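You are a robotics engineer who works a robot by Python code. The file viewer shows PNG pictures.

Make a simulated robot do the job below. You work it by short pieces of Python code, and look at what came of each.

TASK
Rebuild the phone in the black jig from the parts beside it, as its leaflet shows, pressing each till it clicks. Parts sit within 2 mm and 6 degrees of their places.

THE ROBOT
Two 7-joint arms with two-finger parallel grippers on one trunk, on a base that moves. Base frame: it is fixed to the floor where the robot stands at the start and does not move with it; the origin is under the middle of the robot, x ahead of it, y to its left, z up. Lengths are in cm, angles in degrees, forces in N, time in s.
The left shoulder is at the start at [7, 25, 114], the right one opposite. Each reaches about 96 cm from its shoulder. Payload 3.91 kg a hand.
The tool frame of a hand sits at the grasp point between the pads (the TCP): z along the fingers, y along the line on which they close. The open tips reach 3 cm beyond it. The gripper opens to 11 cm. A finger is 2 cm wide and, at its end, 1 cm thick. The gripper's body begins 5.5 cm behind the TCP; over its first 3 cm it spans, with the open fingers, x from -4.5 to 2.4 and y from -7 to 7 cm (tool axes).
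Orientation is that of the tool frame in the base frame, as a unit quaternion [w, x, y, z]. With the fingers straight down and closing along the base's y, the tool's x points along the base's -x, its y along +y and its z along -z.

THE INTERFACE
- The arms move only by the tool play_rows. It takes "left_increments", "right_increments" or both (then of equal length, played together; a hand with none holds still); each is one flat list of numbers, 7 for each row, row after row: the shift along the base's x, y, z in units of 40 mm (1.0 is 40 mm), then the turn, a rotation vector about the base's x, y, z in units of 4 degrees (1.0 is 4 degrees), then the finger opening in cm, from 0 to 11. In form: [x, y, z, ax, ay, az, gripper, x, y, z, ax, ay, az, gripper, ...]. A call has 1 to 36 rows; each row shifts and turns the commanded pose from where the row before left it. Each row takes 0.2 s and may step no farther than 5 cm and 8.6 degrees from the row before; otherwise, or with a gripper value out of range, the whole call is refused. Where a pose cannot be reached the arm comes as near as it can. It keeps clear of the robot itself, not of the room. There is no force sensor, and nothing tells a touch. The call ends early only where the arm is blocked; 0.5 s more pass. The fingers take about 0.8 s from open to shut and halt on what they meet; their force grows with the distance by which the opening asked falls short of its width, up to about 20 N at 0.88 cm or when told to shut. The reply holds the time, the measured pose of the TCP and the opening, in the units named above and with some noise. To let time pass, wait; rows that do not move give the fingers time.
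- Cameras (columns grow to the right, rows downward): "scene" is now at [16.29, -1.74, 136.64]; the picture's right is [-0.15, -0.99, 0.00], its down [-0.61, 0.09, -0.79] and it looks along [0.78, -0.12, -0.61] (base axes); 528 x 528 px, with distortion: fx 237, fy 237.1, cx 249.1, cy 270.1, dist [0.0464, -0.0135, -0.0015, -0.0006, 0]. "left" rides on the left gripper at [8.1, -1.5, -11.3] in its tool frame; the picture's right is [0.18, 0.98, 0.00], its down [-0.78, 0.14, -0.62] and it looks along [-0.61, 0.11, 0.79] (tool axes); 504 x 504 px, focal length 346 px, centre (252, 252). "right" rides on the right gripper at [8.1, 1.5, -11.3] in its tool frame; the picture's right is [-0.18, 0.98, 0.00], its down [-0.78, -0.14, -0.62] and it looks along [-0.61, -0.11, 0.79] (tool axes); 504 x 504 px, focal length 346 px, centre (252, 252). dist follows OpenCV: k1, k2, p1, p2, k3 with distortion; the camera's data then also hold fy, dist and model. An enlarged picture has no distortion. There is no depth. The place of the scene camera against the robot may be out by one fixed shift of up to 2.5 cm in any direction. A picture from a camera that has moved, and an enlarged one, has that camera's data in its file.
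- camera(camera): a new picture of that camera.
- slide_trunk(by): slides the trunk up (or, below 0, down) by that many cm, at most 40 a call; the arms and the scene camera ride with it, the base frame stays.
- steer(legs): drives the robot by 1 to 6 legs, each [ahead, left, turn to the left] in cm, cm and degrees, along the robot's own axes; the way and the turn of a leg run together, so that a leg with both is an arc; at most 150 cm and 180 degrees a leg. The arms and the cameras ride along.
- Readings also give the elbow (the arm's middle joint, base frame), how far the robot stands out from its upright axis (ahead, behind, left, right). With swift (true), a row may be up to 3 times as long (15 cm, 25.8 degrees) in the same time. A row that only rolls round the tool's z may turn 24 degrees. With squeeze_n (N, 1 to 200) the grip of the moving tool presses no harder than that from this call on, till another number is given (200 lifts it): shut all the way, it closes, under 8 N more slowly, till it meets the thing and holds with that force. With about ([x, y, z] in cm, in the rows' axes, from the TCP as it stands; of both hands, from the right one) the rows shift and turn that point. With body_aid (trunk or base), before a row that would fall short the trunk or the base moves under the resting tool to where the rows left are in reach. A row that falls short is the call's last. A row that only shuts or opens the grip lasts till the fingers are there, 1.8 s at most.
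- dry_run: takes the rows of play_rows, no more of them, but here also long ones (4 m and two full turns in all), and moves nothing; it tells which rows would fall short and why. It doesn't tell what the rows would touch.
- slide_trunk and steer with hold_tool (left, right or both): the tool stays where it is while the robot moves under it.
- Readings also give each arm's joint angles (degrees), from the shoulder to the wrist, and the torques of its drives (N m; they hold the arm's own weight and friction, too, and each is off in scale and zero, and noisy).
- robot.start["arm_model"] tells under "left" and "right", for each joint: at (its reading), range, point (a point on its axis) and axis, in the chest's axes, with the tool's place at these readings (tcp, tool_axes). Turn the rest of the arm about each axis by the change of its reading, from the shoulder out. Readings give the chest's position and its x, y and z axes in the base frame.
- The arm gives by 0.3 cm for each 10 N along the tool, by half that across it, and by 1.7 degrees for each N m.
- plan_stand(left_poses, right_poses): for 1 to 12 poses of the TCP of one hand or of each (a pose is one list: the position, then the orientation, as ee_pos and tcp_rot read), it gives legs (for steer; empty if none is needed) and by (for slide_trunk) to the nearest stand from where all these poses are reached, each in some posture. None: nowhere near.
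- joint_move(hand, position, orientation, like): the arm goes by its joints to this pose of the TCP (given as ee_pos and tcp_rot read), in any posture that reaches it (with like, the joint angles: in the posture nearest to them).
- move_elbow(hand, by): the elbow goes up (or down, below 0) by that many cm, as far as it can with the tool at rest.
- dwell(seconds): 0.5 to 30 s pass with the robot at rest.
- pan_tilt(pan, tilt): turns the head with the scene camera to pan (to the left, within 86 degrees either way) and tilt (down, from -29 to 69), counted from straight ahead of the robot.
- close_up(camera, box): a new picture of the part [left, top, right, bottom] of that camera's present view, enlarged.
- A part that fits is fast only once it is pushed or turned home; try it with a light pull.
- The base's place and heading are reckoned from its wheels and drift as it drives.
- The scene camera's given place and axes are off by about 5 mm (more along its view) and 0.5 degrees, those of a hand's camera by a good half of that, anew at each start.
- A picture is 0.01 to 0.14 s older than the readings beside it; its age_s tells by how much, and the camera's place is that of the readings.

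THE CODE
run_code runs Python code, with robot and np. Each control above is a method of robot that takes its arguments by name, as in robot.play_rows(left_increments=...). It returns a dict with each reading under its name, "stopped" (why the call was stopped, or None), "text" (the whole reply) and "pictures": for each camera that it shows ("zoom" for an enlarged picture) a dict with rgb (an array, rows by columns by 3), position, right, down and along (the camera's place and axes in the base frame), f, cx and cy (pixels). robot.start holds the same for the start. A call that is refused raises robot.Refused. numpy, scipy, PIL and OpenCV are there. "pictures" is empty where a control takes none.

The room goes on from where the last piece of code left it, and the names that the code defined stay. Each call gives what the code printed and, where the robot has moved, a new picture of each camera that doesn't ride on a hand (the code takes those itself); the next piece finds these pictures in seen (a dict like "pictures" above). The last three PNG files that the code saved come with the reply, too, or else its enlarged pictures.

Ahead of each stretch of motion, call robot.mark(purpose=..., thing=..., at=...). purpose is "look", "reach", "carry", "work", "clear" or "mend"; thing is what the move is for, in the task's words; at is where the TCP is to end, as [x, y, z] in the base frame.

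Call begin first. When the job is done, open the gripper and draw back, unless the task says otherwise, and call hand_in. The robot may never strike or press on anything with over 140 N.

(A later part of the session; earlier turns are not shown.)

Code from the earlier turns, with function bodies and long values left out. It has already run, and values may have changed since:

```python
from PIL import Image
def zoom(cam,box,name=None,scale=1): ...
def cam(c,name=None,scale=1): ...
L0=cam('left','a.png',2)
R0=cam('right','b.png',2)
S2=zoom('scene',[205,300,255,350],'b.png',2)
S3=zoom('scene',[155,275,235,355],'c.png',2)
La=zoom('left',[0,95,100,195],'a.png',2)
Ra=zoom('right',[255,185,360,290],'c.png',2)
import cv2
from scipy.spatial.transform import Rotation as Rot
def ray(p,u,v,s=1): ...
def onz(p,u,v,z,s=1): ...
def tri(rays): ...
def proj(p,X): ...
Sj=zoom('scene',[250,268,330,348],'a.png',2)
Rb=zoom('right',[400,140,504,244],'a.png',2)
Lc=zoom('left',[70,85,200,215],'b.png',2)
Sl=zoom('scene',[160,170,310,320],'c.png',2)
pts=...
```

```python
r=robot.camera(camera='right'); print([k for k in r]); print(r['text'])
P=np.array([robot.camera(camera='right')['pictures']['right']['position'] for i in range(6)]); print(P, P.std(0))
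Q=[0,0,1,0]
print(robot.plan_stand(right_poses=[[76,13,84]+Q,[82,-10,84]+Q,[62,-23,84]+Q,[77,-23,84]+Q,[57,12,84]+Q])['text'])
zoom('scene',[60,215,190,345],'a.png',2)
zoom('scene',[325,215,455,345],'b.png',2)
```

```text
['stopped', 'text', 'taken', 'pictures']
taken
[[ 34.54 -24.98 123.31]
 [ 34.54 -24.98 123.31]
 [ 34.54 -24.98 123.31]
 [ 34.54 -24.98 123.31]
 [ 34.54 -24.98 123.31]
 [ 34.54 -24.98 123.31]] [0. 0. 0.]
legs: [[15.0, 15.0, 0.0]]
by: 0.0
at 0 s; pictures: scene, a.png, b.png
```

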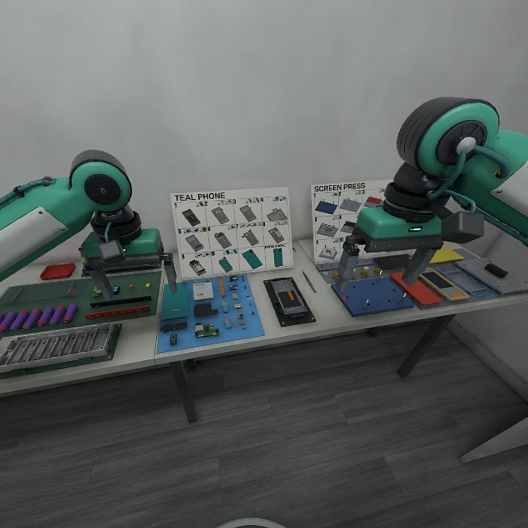

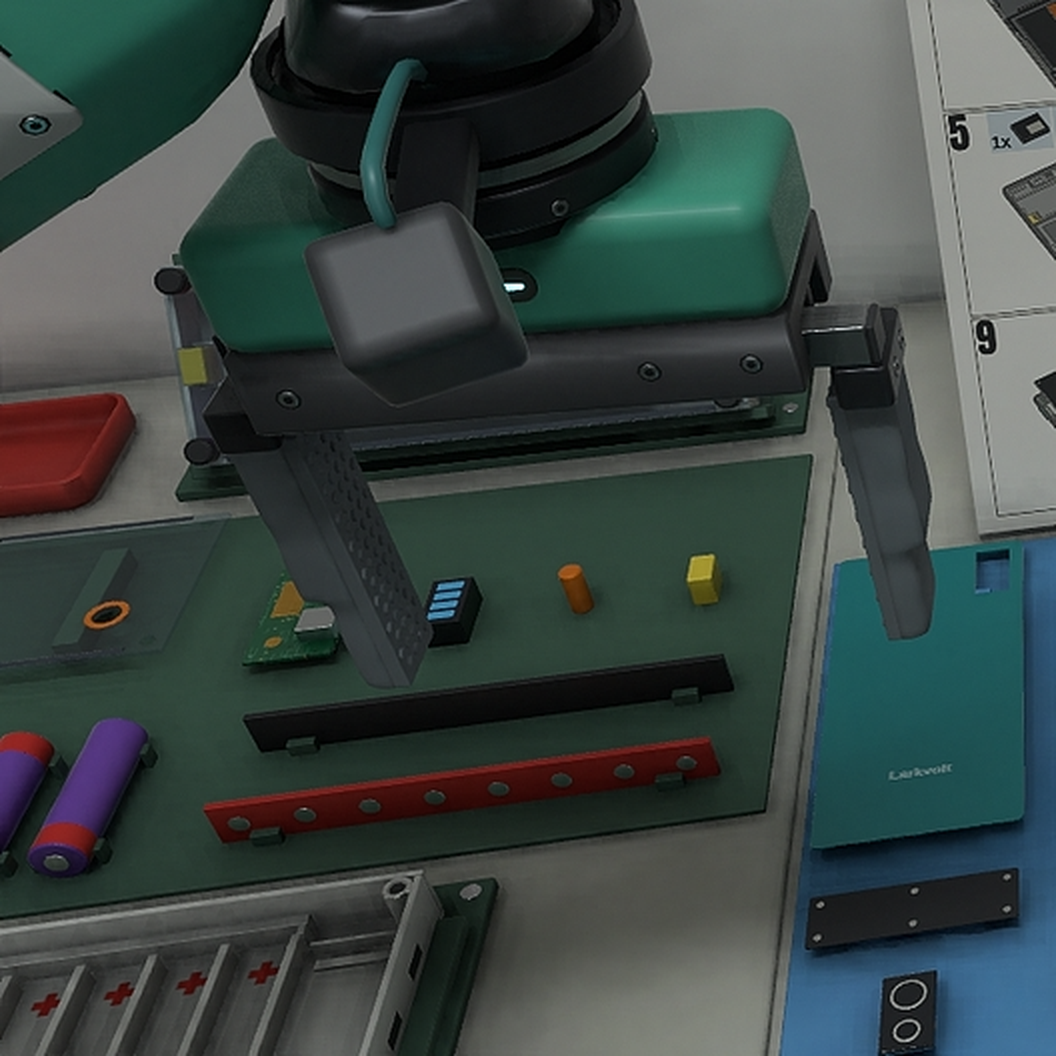

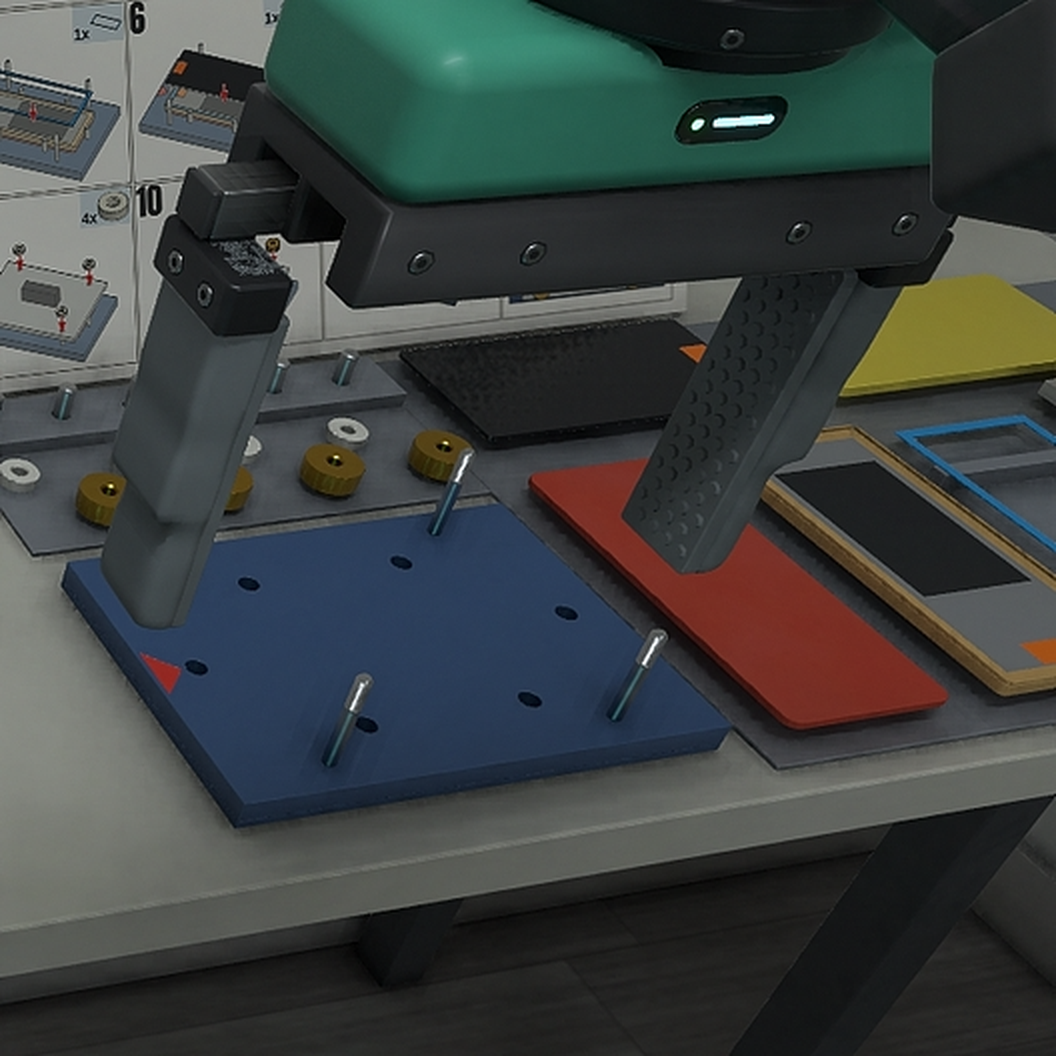

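```python
from scipy.optimize import least_squares
AM=robot.start['arm_model']
def fk(hand,q):
    m=AM[hand]; R=np.eye(3); t=np.zeros(3); pts=[]
    for i in range(7):
        a=np.array(m['axis'][i]); a=a/np.linalg.norm(a); p=np.array(m['point'][i])
        pts.append(R@p+t)
        Ri=Rot.from_rotvec(a*np.radians(q[i]-m['at'][i])).as_matrix()
        t=R@(p-Ri@p)+t; R=R@Ri
    return R@np.array(m['tcp'])+t, R@np.array(m['tool_axes']).T, pts
def ik(hand,pos,Rm,chest,q0=None,margin=3):
    m=AM[hand]; rg=np.array(m['range']); lo=rg[:,0]+margin; hi=rg[:,1]-margin
    q0=np.clip(np.array(m['at'] if q0 is None else q0,float),lo+.1,hi-.1)
    def f(q):
        p,R,_=fk(hand,q)
        return np.r_[p+chest-pos, 30*Rot.from_matrix(R@Rm.T).as_rotvec(), 0.002*(q-q0)]
    s=least_squares(f,q0,bounds=(lo,hi)); return s.x, np.linalg.norm(s.fun[:6])
RD=np.array([[-1,0,0],[0,1,0],[0,0,-1.]]).T
def Ryaw(a): return Rot.from_euler('z',a,degrees=True).as_matrix()@RD
for ch in ([18.5,0,114],[20.5,3,114],[20.5,0,110]):
    print(ch)
    for P,yw in (([76,13,84],0),([82,-10,84],0),([62,-22,84],0),([77,-23,84],90),([77,-23,84],-90),([57,12,84],0),([62,-22,90],90),([62,-22,90],-90),([70,-5,95],0)):
        q,e=ik('right',np.array(P,float),Ryaw(yw),np.array(ch)); print('  ',P,yw,q.round(0),round(e,2))
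```

```text
[18.5, 0, 114]
   [76, 13, 84] 0 [  75.   -1.  -87.   73. -105.   89. -106.] 0.0
   [82, -10, 84] 0 [  74.   25.  -82.   84. -105.   89. -122.] 0.0
   [62, -22, 84] 0 [  63.   54.  -79.  126. -108.   90. -110.] 0.0
   [77, -23, 84] 90 [ 113.   29. -144.  115. -110.   45. -169.] 11.56
   [77, -23, 84] -90 [  65.   43.  -72.   99. -108.   93.  -38.] 0.0
   [57, 12, 84] 0 [  69.    2.  -88.  105. -110.   96.  -79.] 0.0
   [62, -22, 90] 90 [ 125.   33. -144.  136. -101.   50. -169.] 6.58
   [62, -22, 90] -90 [  64.   54.  -70.  128. -102.   99.  -19.] 0.0
   [70, -5, 95] 0 [  79.   26.  -77.  107.  -97.  100. -100.] 0.0
[20.5, 3, 114]
   [76, 13, 84] 0 [  74.    4.  -86.   81. -106.   90. -103.] 0.0
   [82, -10, 84] 0 [  72.   30.  -81.   90. -105.   90. -122.] 0.0
   [62, -22, 84] 0 [  62.   60.  -78.  129. -108.   89. -112.] 0.0
   [77, -23, 84] 90 [ 113.   33. -144.  118. -112.   47. -169.] 11.74
   [77, -23, 84] -90 [  63.   49.  -72.  103. -107.   92.  -39.] 0.0
   [57, 12, 84] 0 [  67.    6.  -88.  112. -111.   98.  -76.] 0.0
   [62, -22, 90] 90 [ 124.   39. -144.  139. -104.   54. -169.] 7.07
   [62, -22, 90] -90 [  64.   60.  -70.  132. -101.   96.  -21.] 0.0
   [70, -5, 95] 0 [  78.   30.  -76.  113.  -97.  101. -100.] 0.0
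[20.5, 0, 110]
   [76, 13, 84] 0 [  78.   -0.  -85.   78. -103.   92. -102.] 0.0
   [82, -10, 84] 0 [  76.   27.  -80.   90. -103.   93. -119.] 0.0
   [62, -22, 84] 0 [  66.   55.  -76.  131. -104.   94. -107.] 0.0
   [77, -23, 84] 90 [ 118.   30. -144.  120. -106.   46. -169.] 11.61
   [77, -23, 84] -90 [  67.   46.  -71.  104. -104.   96.  -35.] 0.0
   [57, 12, 84] 0 [  72.    1.  -86.  109. -106.   99.  -74.] 0.0
   [62, -22, 90] 90 [ 131.   33. -144.  140.  -97.   50. -169.] 6.94
   [62, -22, 90] -90 [ 70.  55. -69. 132. -96. 101. -15.] 0.0
   [70, -5, 95] 0 [ 82.  26. -75. 110. -93. 103. -97.] 0.0
at 0 s; pictures: none, as the robot has not moved
```

```python
robot.mark(purpose="reach",thing="phone parts and jig (drive up to the bench)",at=[61.5,-26.5,112])
st=robot.steer(legs=[[19,0,0]]); print(st['text'])
L1=cam('left','a.png',2); R1=cam('right','b.png',2)
```

```text
time: 2.4
left_ee_pos: [72.59, 14.62, 105.3]
left_tcp_rot: [-0.001, 0.001, 1.0, 0.0]
left_width: 10.99
left_joint angles: [79.4, 34.1, -60.1, 108.2, 88.6, -115.3, 71.4]
left_joint torques: [16.82, 0.68, 12.82, 0.66, 0.01, -0.05, -0.08]
left_elbow: [59.79, 45.9, 108.78]
right_ee_pos: [61.47, -26.76, 112.02]
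right_tcp_rot: [-0.001, -0.001, 1.0, 0.0]
right_width: 10.99
right_joint angles: [89.3, 56.9, -58.3, 125.2, -71.2, 115.2, -107.6]
right_joint torques: [16.08, 0.61, 8.01, -1.82, -0.12, -0.06, -0.03]
right_elbow: [49.22, -57.89, 114.79]
trunk travel left (down, up): [-57.5, 36.5]
robot x, y, heading: [18.82, -0.2, 0.1]
stands out: [58.7, 29.0, 54.1, 65.7]
chest position: [19.46, -0.08, 114.06]
chest axes: [[1.0, -0.0008, -0.0035], [0.0008, 1.0, 0.0005], [0.0035, -0.0005, 1.0]]
head pan, tilt: [-8.8, 37.7]
at 2 s; pictures: scene, a.png, b.png
```

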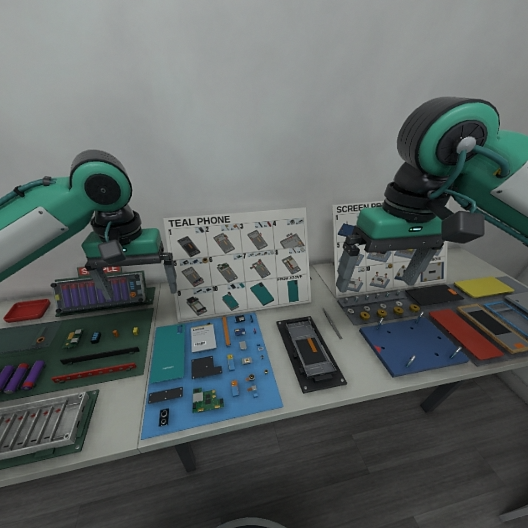

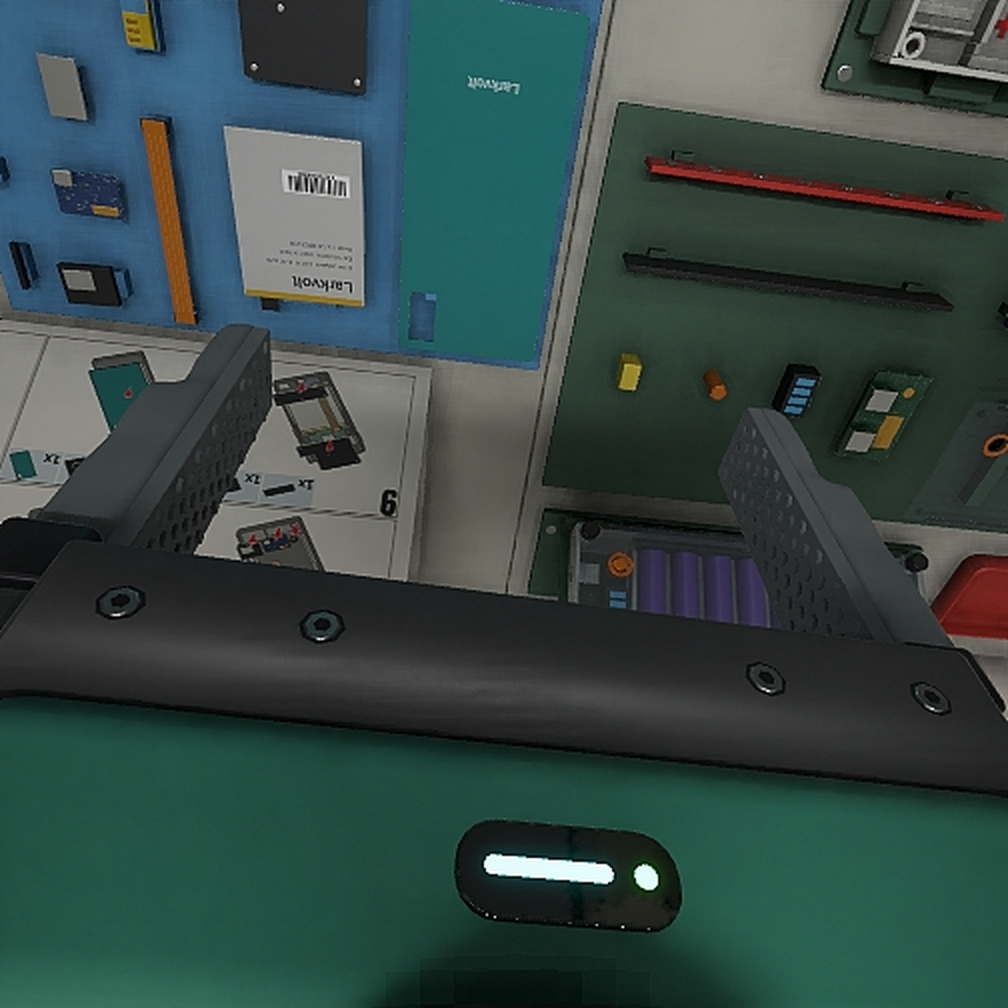

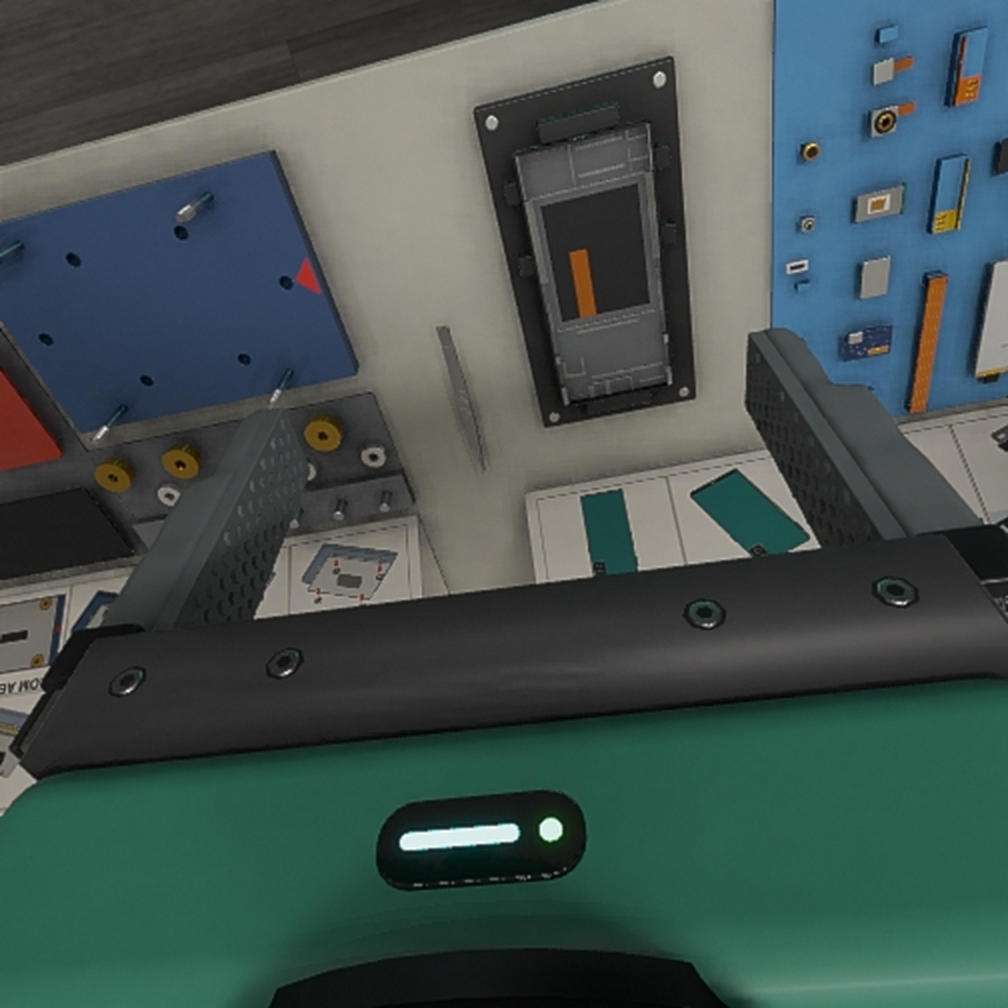

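```python
import time,pickle
def tiles(c,box,step=80,size=84):
    W=528 if c=='scene' else 504
    if c=='scene': size=88; step=82
    l,t,r,b=box
    nx=max(1,int(np.ceil((r-l-size)/step))+1); ny=max(1,int(np.ceil((b-t-size)/step))+1)
    xs=np.linspace(l,r-size,nx) if nx>1 else [(l+r-size)/2]
    ys=np.linspace(t,b-size,ny) if ny>1 else [(t+b-size)/2]
    T=[]
    for y in ys:
        for x in xs:
            x=float(np.clip(x,0,W-size)); y=float(np.clip(y,0,W-size))
            T.append(robot.close_up(camera=c,box=[x,y,x+size,y+size])['pictures']['zoom'])
    return T
def stitch(T):
    F=float(np.mean([t['f'] for t in T]))
    n=T[0]['rgb'].shape[0]
    x0=min(-t['cx']/t['f'] for t in T); x1=max((n-t['cx'])/t['f'] for t in T)
    y0=min(-t['cy']/t['f'] for t in T); y1=max((n-t['cy'])/t['f'] for t in T)
    W=int((x1-x0)*F); H=int((y1-y0)*F); cx=-x0*F; cy=-y0*F
    acc=np.zeros((H,W,3),np.float32); ws=np.zeros((H,W),np.float32)
    w1=np.minimum(np.arange(n)+.5,n-np.arange(n)-.5).clip(0,20).astype(np.float32); wt=np.outer(w1,w1)
    for t in T:
        s=F/t['f']
        M=np.array([[s,0,cx-s*t['cx']+0.5*s-0.5],[0,s,cy-s*t['cy']+0.5*s-0.5]])
        w=cv2.warpAffine(wt,M,(W,H)); im=cv2.warpAffine(t['rgb'].astype(np.float32),M,(W,H),flags=cv2.INTER_CUBIC,borderMode=cv2.BORDER_REPLICATE)
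        acc+=im*w[...,None]; ws+=w
    rgb=(acc/np.maximum(ws,1e-6)[...,None]).clip(0,255).astype(np.uint8)
    t=T[0]
    return dict(rgb=rgb,position=np.array(t['position']),right=np.array(t['right']),down=np.array(t['down']),along=np.array(t['along']),f=F,cx=cx,cy=cy)
def big(c,box): return stitch(tiles(c,box))
def save(im,name,scale=1,gamma=1):
    im=np.asarray(im)
    if gamma!=1: im=(255*(im/255.)**gamma).astype(np.uint8)
    I=Image.fromarray(im)
    if scale!=1: I=I.resize((int(I.width*scale),int(I.height*scale)),Image.LANCZOS)
    I.save(name)
t0=time.time()
LF=big('scene',[158,203,318,328]); print(time.time()-t0, LF['rgb'].shape)
save(LF['rgb'],'a.png',1.3)
```

```text
5.474618673324585 (749, 958, 3)
at 2 s; pictures: a.png
```

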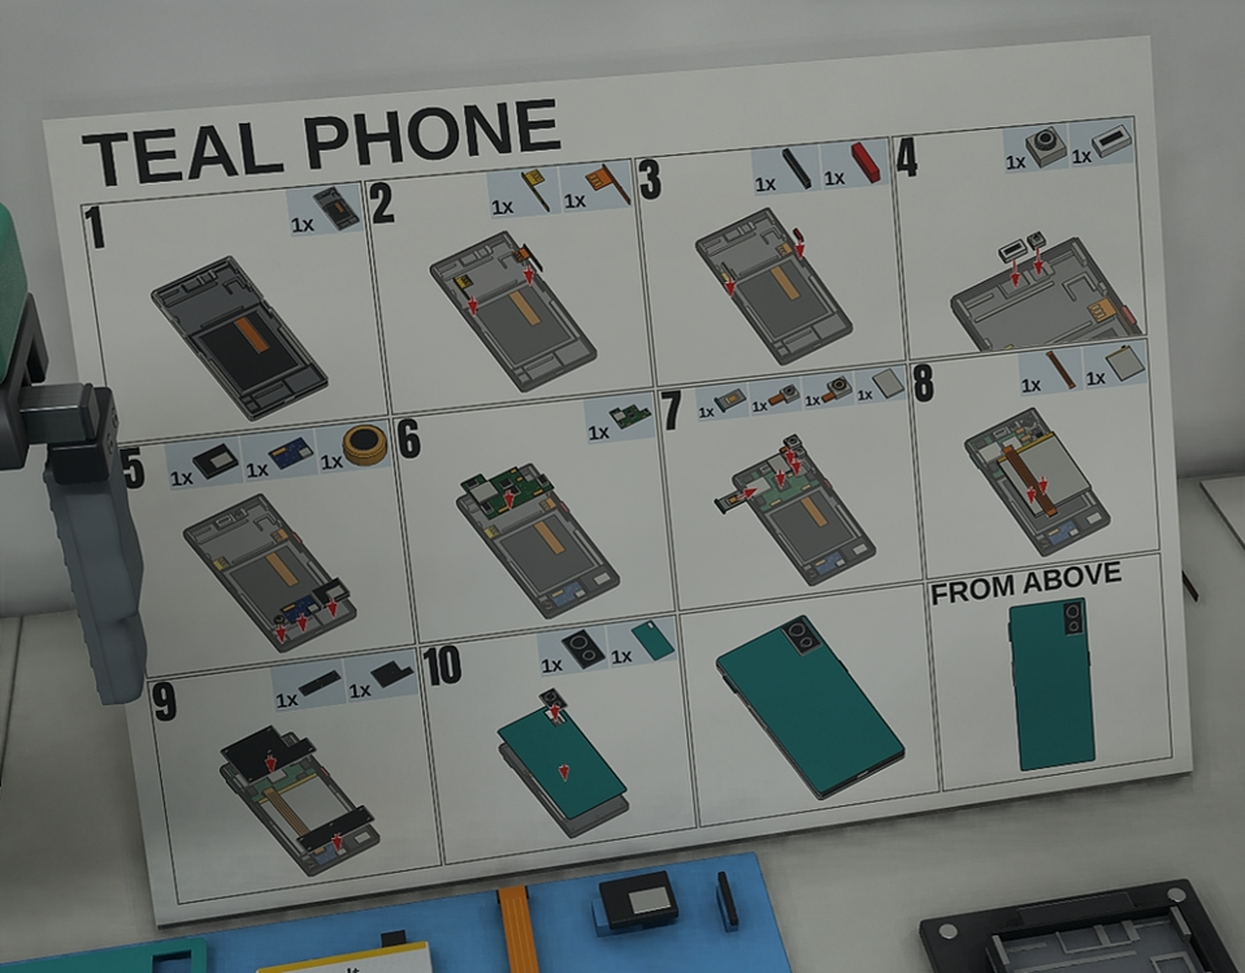

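```python
def crop(P,box,name,scale=4,gamma=.8):
    l,t,r,b=[int(v) for v in box]; save(P['rgb'][t:b,l:r],name,scale,gamma)
crop(LF,[310,110,690,310],'a.png',4)
crop(LF,[520,80,890,460],'b.png',3.5)
crop(LF,[110,320,490,690],'c.png',3.5)
```

```text
at 2 s; pictures: a.png, b.png, c.png
```

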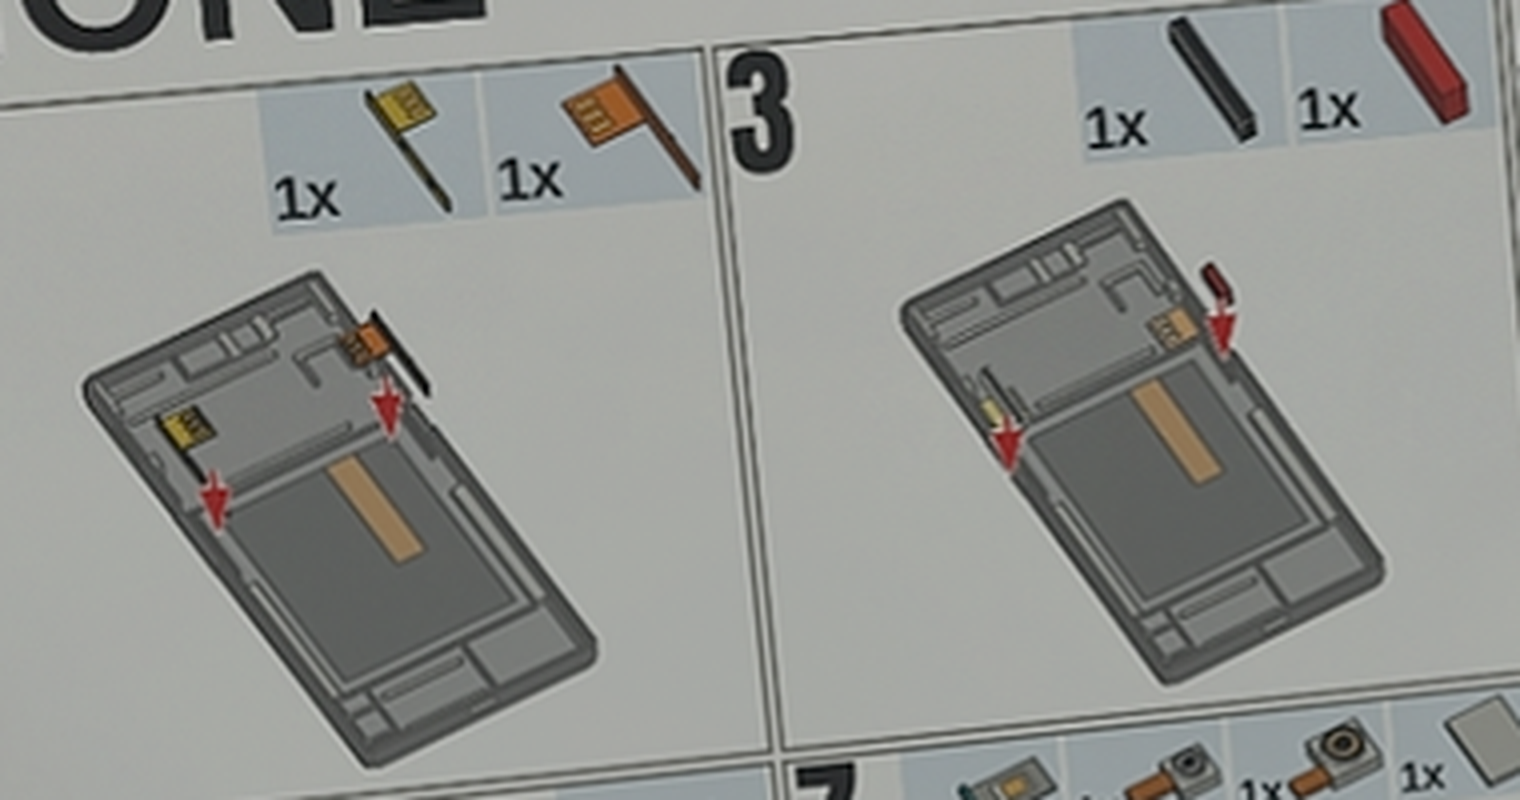

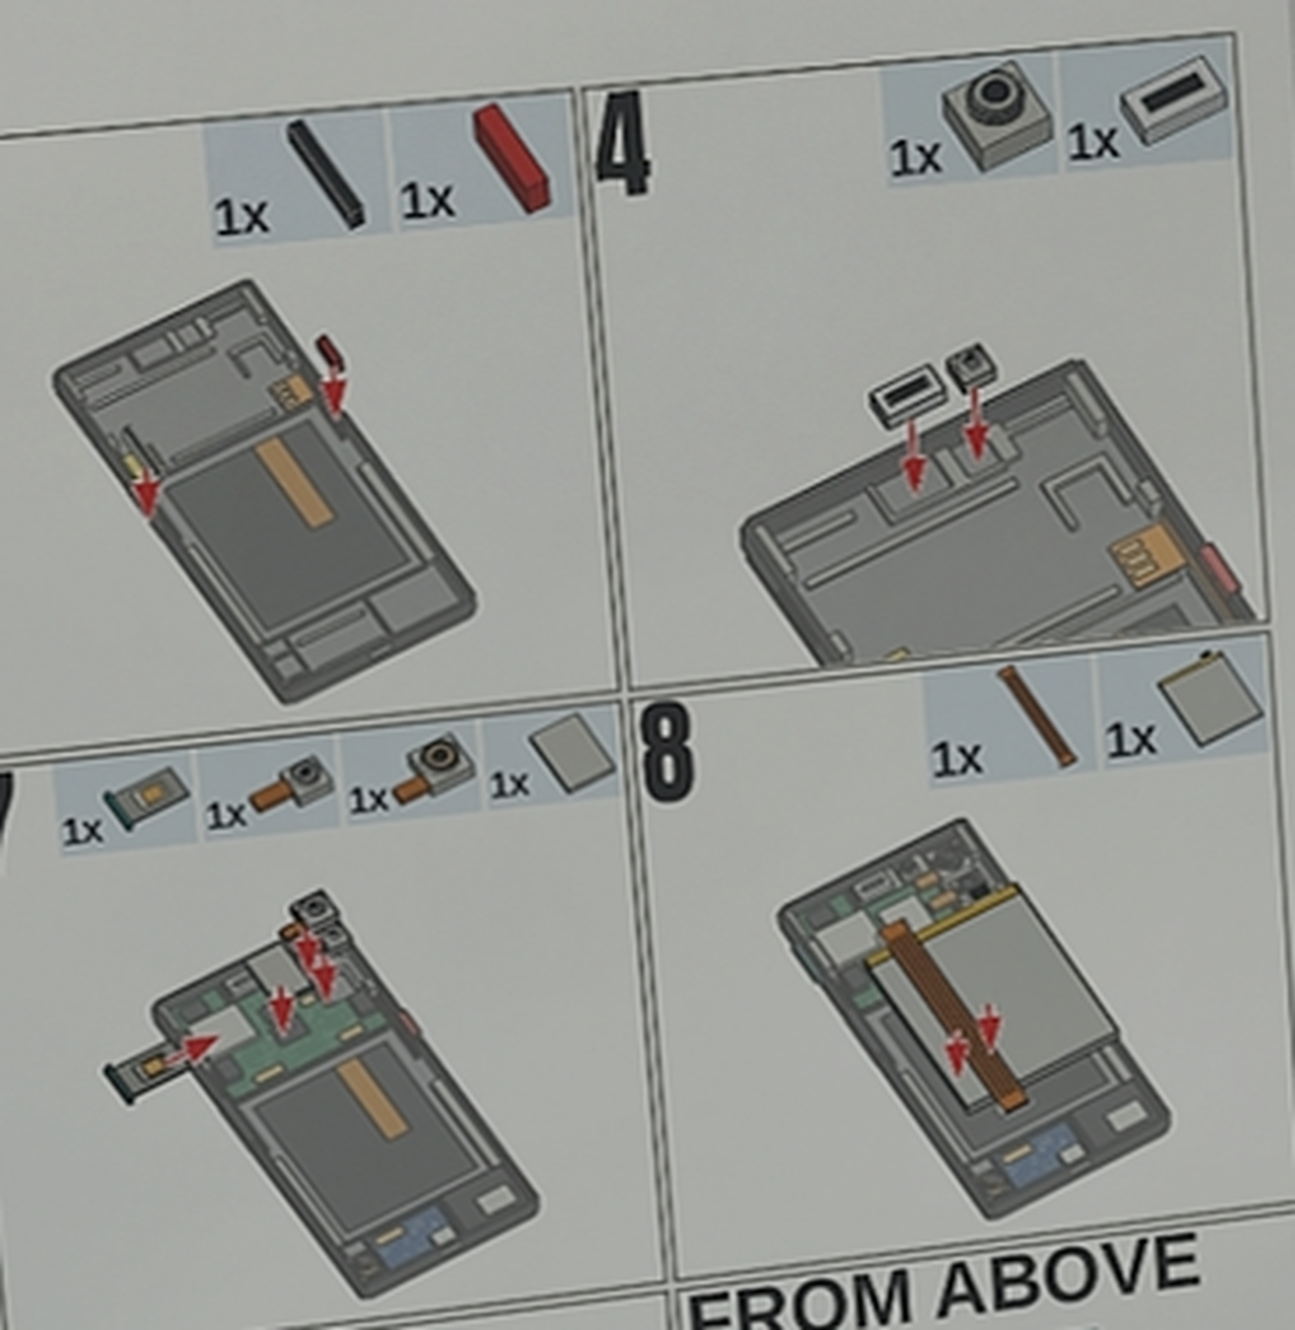

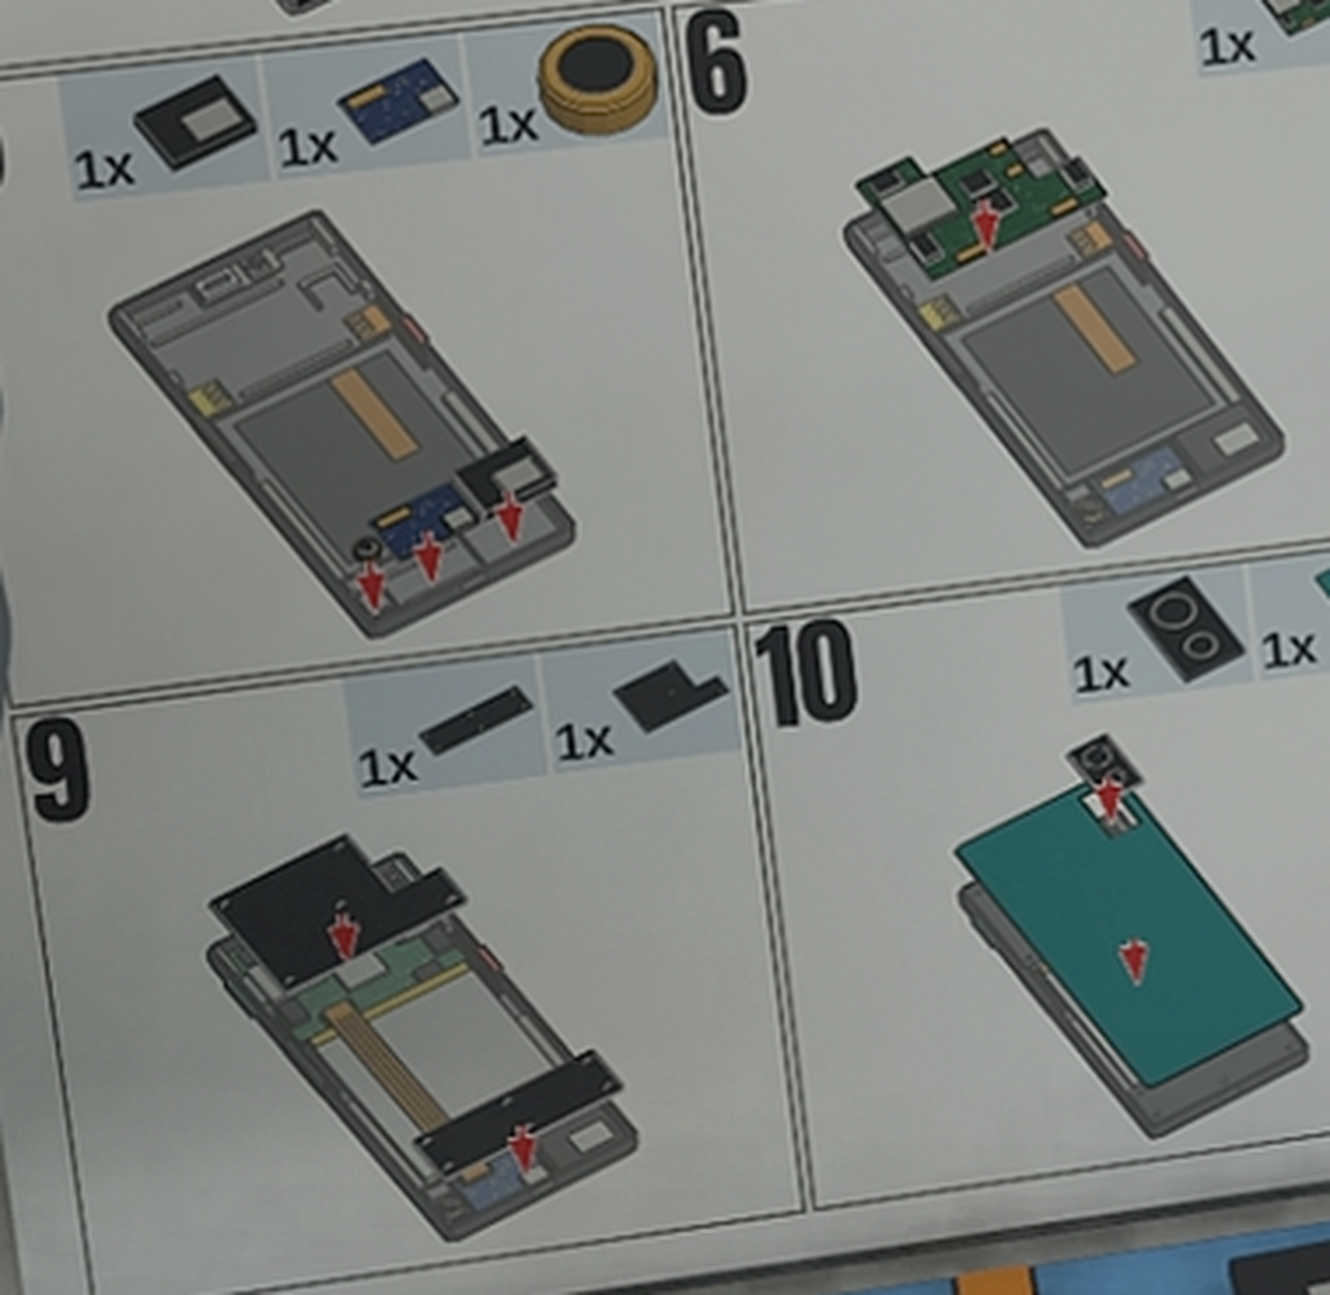

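```python
def ortho(P,xr,yr,z,ppc=60,grid=1,off=None,gamma=1,yaw=0,org=(0,0)):
    # top view: up = +x, left = +y
    H=int((xr[1]-xr[0])*ppc); W=int((yr[1]-yr[0])*ppc)
    xs=xr[1]-(np.arange(H)+.5)/ppc; ys=yr[1]-(np.arange(W)+.5)/ppc
    X,Y=np.meshgrid(xs,ys,indexing='ij')
    c,s=np.cos(np.radians(yaw)),np.sin(np.radians(yaw))
    G=np.stack([org[0]+c*X-s*Y,org[1]+s*X+c*Y,np.full_like(X,z)],-1)
    if off is not None: G=G-off
    uv=proj(P,G).astype(np.float32)-0.5
    im=cv2.remap(P['rgb'],uv[...,0],uv[...,1],cv2.INTER_CUBIC)
    if gamma!=1: im=(255*(im/255.)**gamma).astype(np.uint8)
    im=np.ascontiguousarray(im)
    if grid:
        ov=im.copy()
        for x in np.arange(np.ceil(xr[0]/grid)*grid,xr[1],grid):
            v=int(round((xr[1]-x)*ppc)); cv2.line(ov,(0,v),(W,v),(255,255,0),1); cv2.putText(im,'%g'%round(x,2),(2,v-2),0,.42,(255,40,40),1,cv2.LINE_AA);cv2.putText(ov,'%g'%round(x,2),(2,v-2),0,.42,(255,40,40),1,cv2.LINE_AA)
        for y in np.arange(np.ceil(yr[0]/grid)*grid,yr[1],grid):
            u=int(round((yr[1]-y)*ppc)); cv2.line(ov,(u,0),(u,H),(255,255,0),1); cv2.putText(im,'%g'%round(y,2),(u+2,12),0,.42,(255,40,40),1,cv2.LINE_AA);cv2.putText(ov,'%g'%round(y,2),(u+2,12),0,.42,(255,40,40),1,cv2.LINE_AA)
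        im=cv2.addWeighted(im,.75,ov,.25,0)
    return im
SM=big('scene',[136,305,355,445])
RJ=big('right',[232,22,352,218])
RM=big('right',[380,0,504,215])
LM=big('left',[0,0,305,190])
save(ortho(RJ,(58,81),(-29,-16),81.2,55,gamma=.7),'a.png')
save(ortho(SM,(55,86),(-13,21),81,36,off=np.array([-.7,.9,-.5])),'b.png')
save(ortho(LM,(66,86),(-12,21),81,40),'c.png')
```

```text
at 2 s; pictures: a.png, b.png, c.png
```

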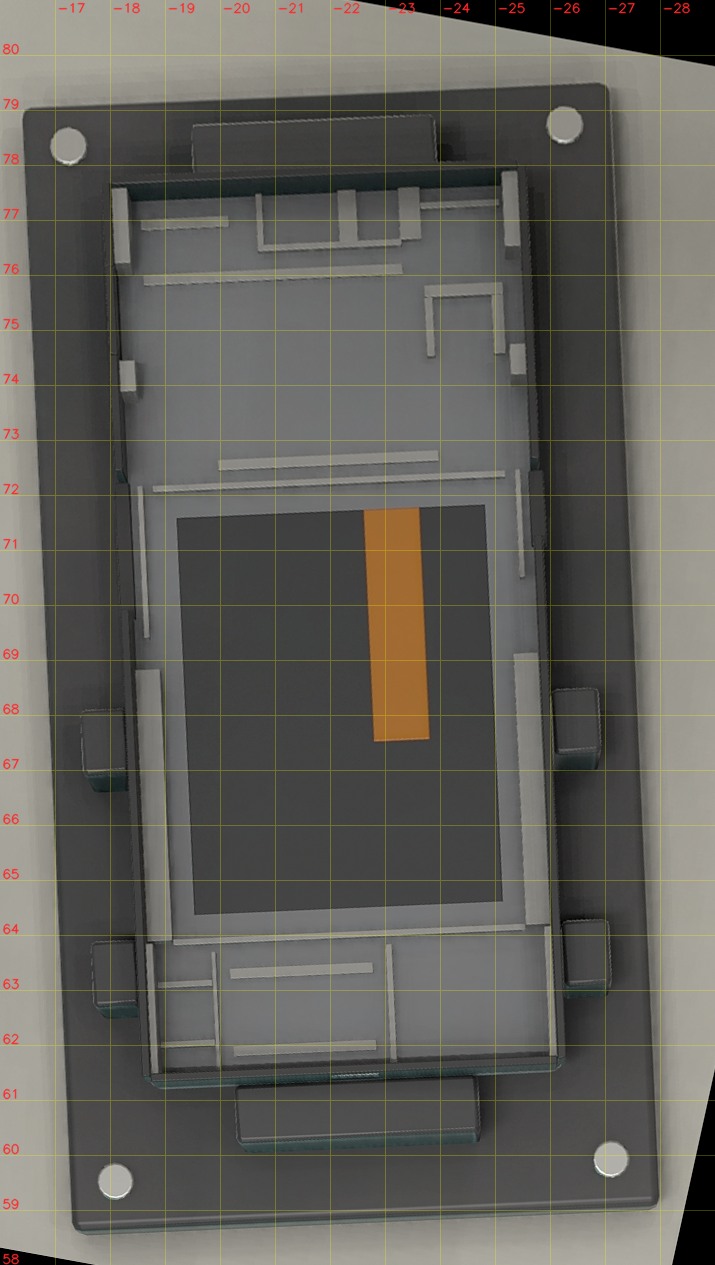

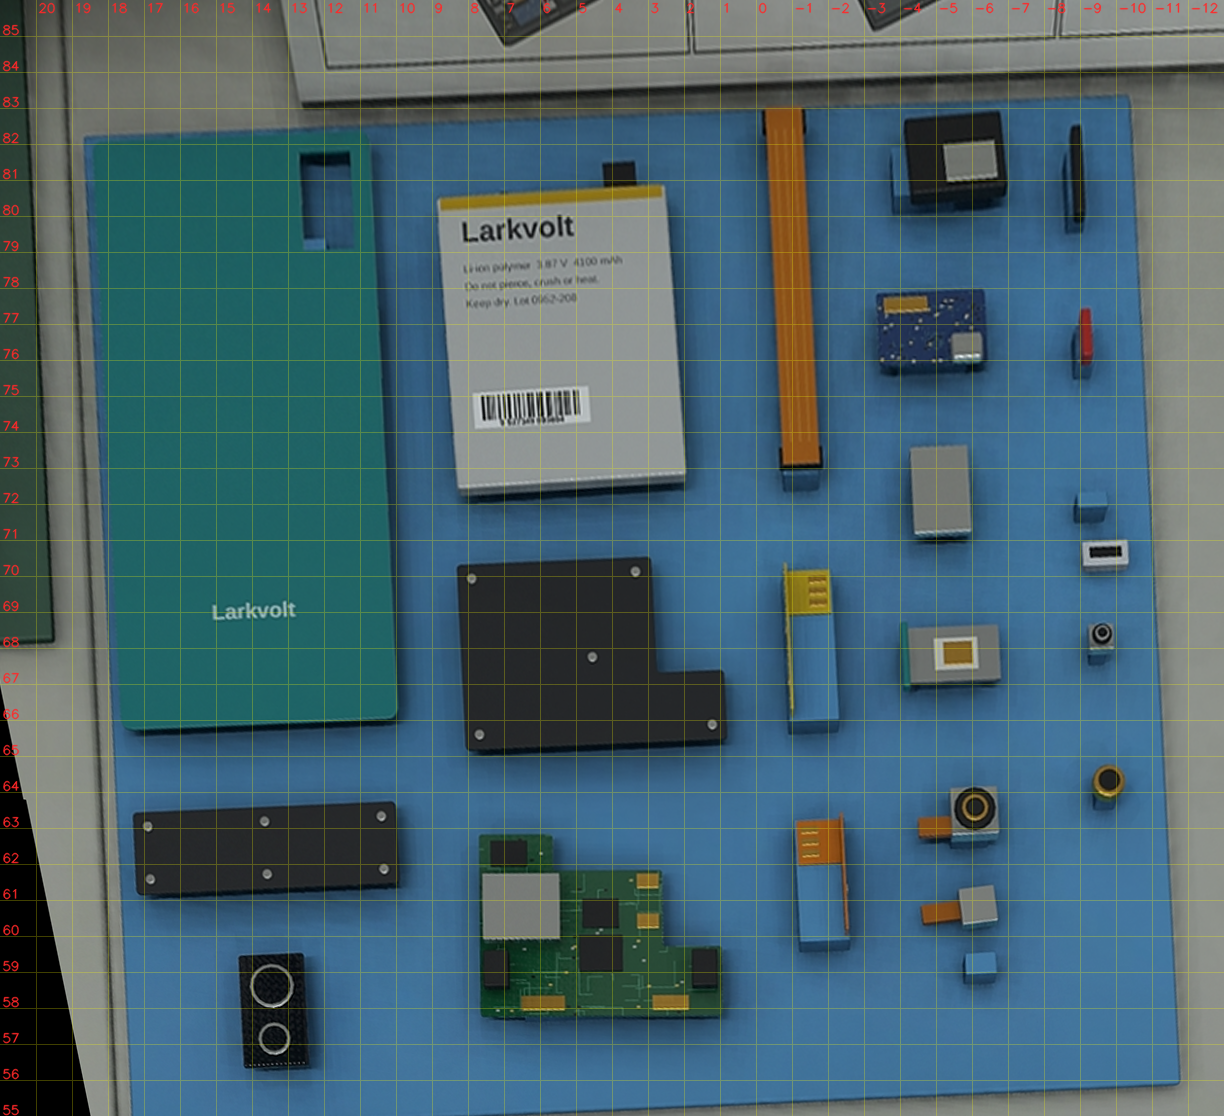

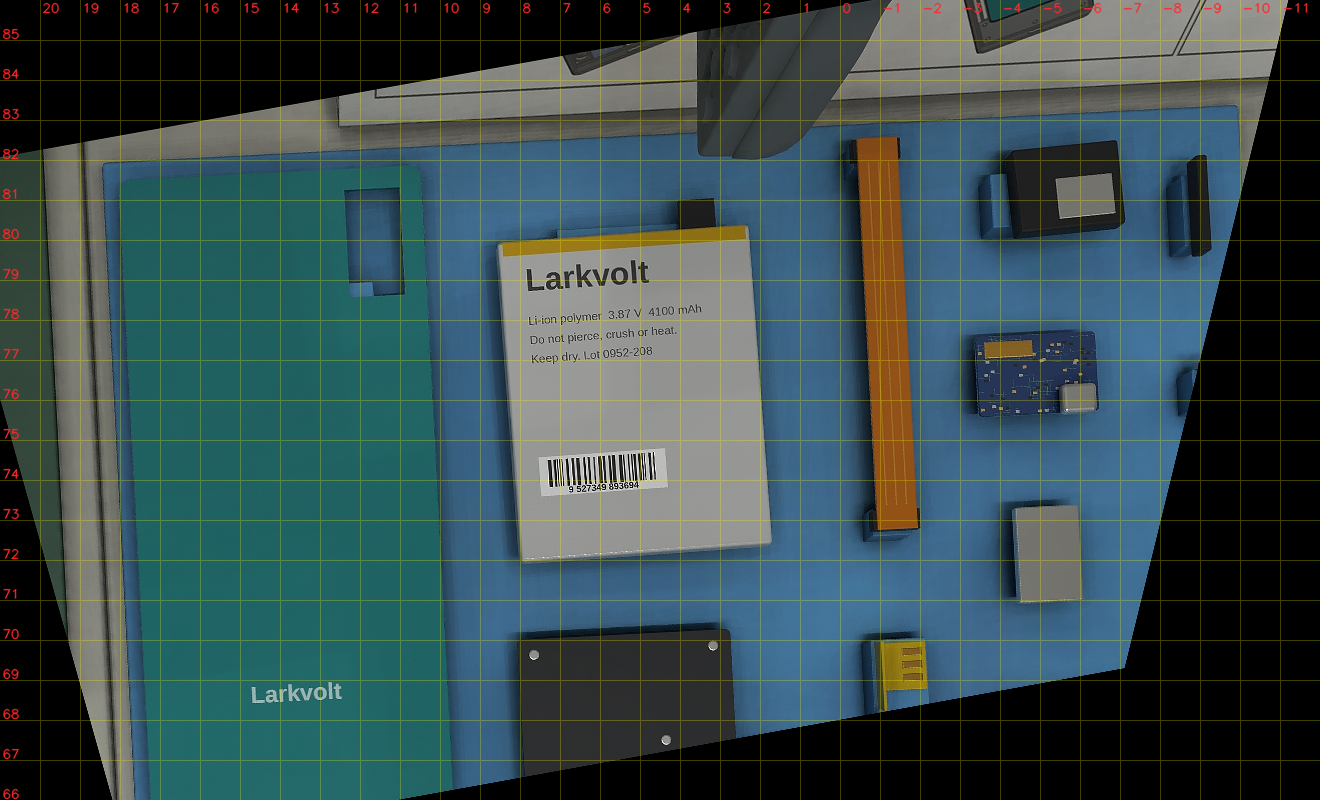

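```python
def pose(st,h):
    q=st[h+'_tcp_rot']; return np.array(st[h+'_ee_pos'],float), Rot.from_quat([q[1],q[2],q[3],q[0]]).as_matrix()
def camR(p): return np.array([p['right'],p['down'],p['along']],float).T
for h,P,s_ in(('right',R0,robot.start),('right',R1,st),('left',L0,robot.start),('left',L1,st)):
    t,R=pose(s_,h); print(h,R.T@(np.array(P['position'])-t)); print((R.T@camR(P)).round(4))
Fa=big('right',[85,185,169,269]); Fb=big('right',[355,150,439,234])
t,R=pose(st,'right')
def draw(P,pts,col=(255,0,0),scale=2,im=None,lines=True):
    if im is None: im=cv2.resize(P['rgb'],None,fx=scale,fy=scale,interpolation=cv2.INTER_CUBIC); im=(255*(im/255.)**.7).astype(np.uint8)
    uv=proj(P,np.array(pts))*scale-.5
    for i,(u,v) in enumerate(uv):
        cv2.circle(im,(int(round(u)),int(round(v))),2,col,-1)
        if lines and i: cv2.line(im,(int(round(uv[i-1,0])),int(round(uv[i-1,1]))),(int(round(u)),int(round(v))),col,1,cv2.LINE_AA)
    return im
for P,sg,nm in((Fa,-1,'a.png'),(Fb,1,'b.png')):
    pts=[t+R@np.array([x,sg*5.495,z]) for x,z in((-1,0),(-1,3),(1,3),(1,0))]
    save(draw(P,pts),nm)
```

```text
right [  8.02    1.496 -11.304]
[[-0.179 -0.774 -0.607]
 [ 0.984 -0.141 -0.11 ]
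 [-0.001 -0.617  0.787]]
right [  8.04    1.516 -11.274]
[[-0.181 -0.775 -0.606]
 [ 0.984 -0.143 -0.111]
 [-0.001 -0.616  0.788]]
left [  8.163  -1.51  -11.484]
[[ 0.179 -0.775 -0.607]
 [ 0.984  0.141  0.111]
 [-0.    -0.617  0.787]]
left [  8.1    -1.406 -11.284]
[[ 0.18  -0.776 -0.605]
 [ 0.984  0.141  0.113]
 [-0.002 -0.615  0.789]]
at 2 s; pictures: a.png, b.png
```

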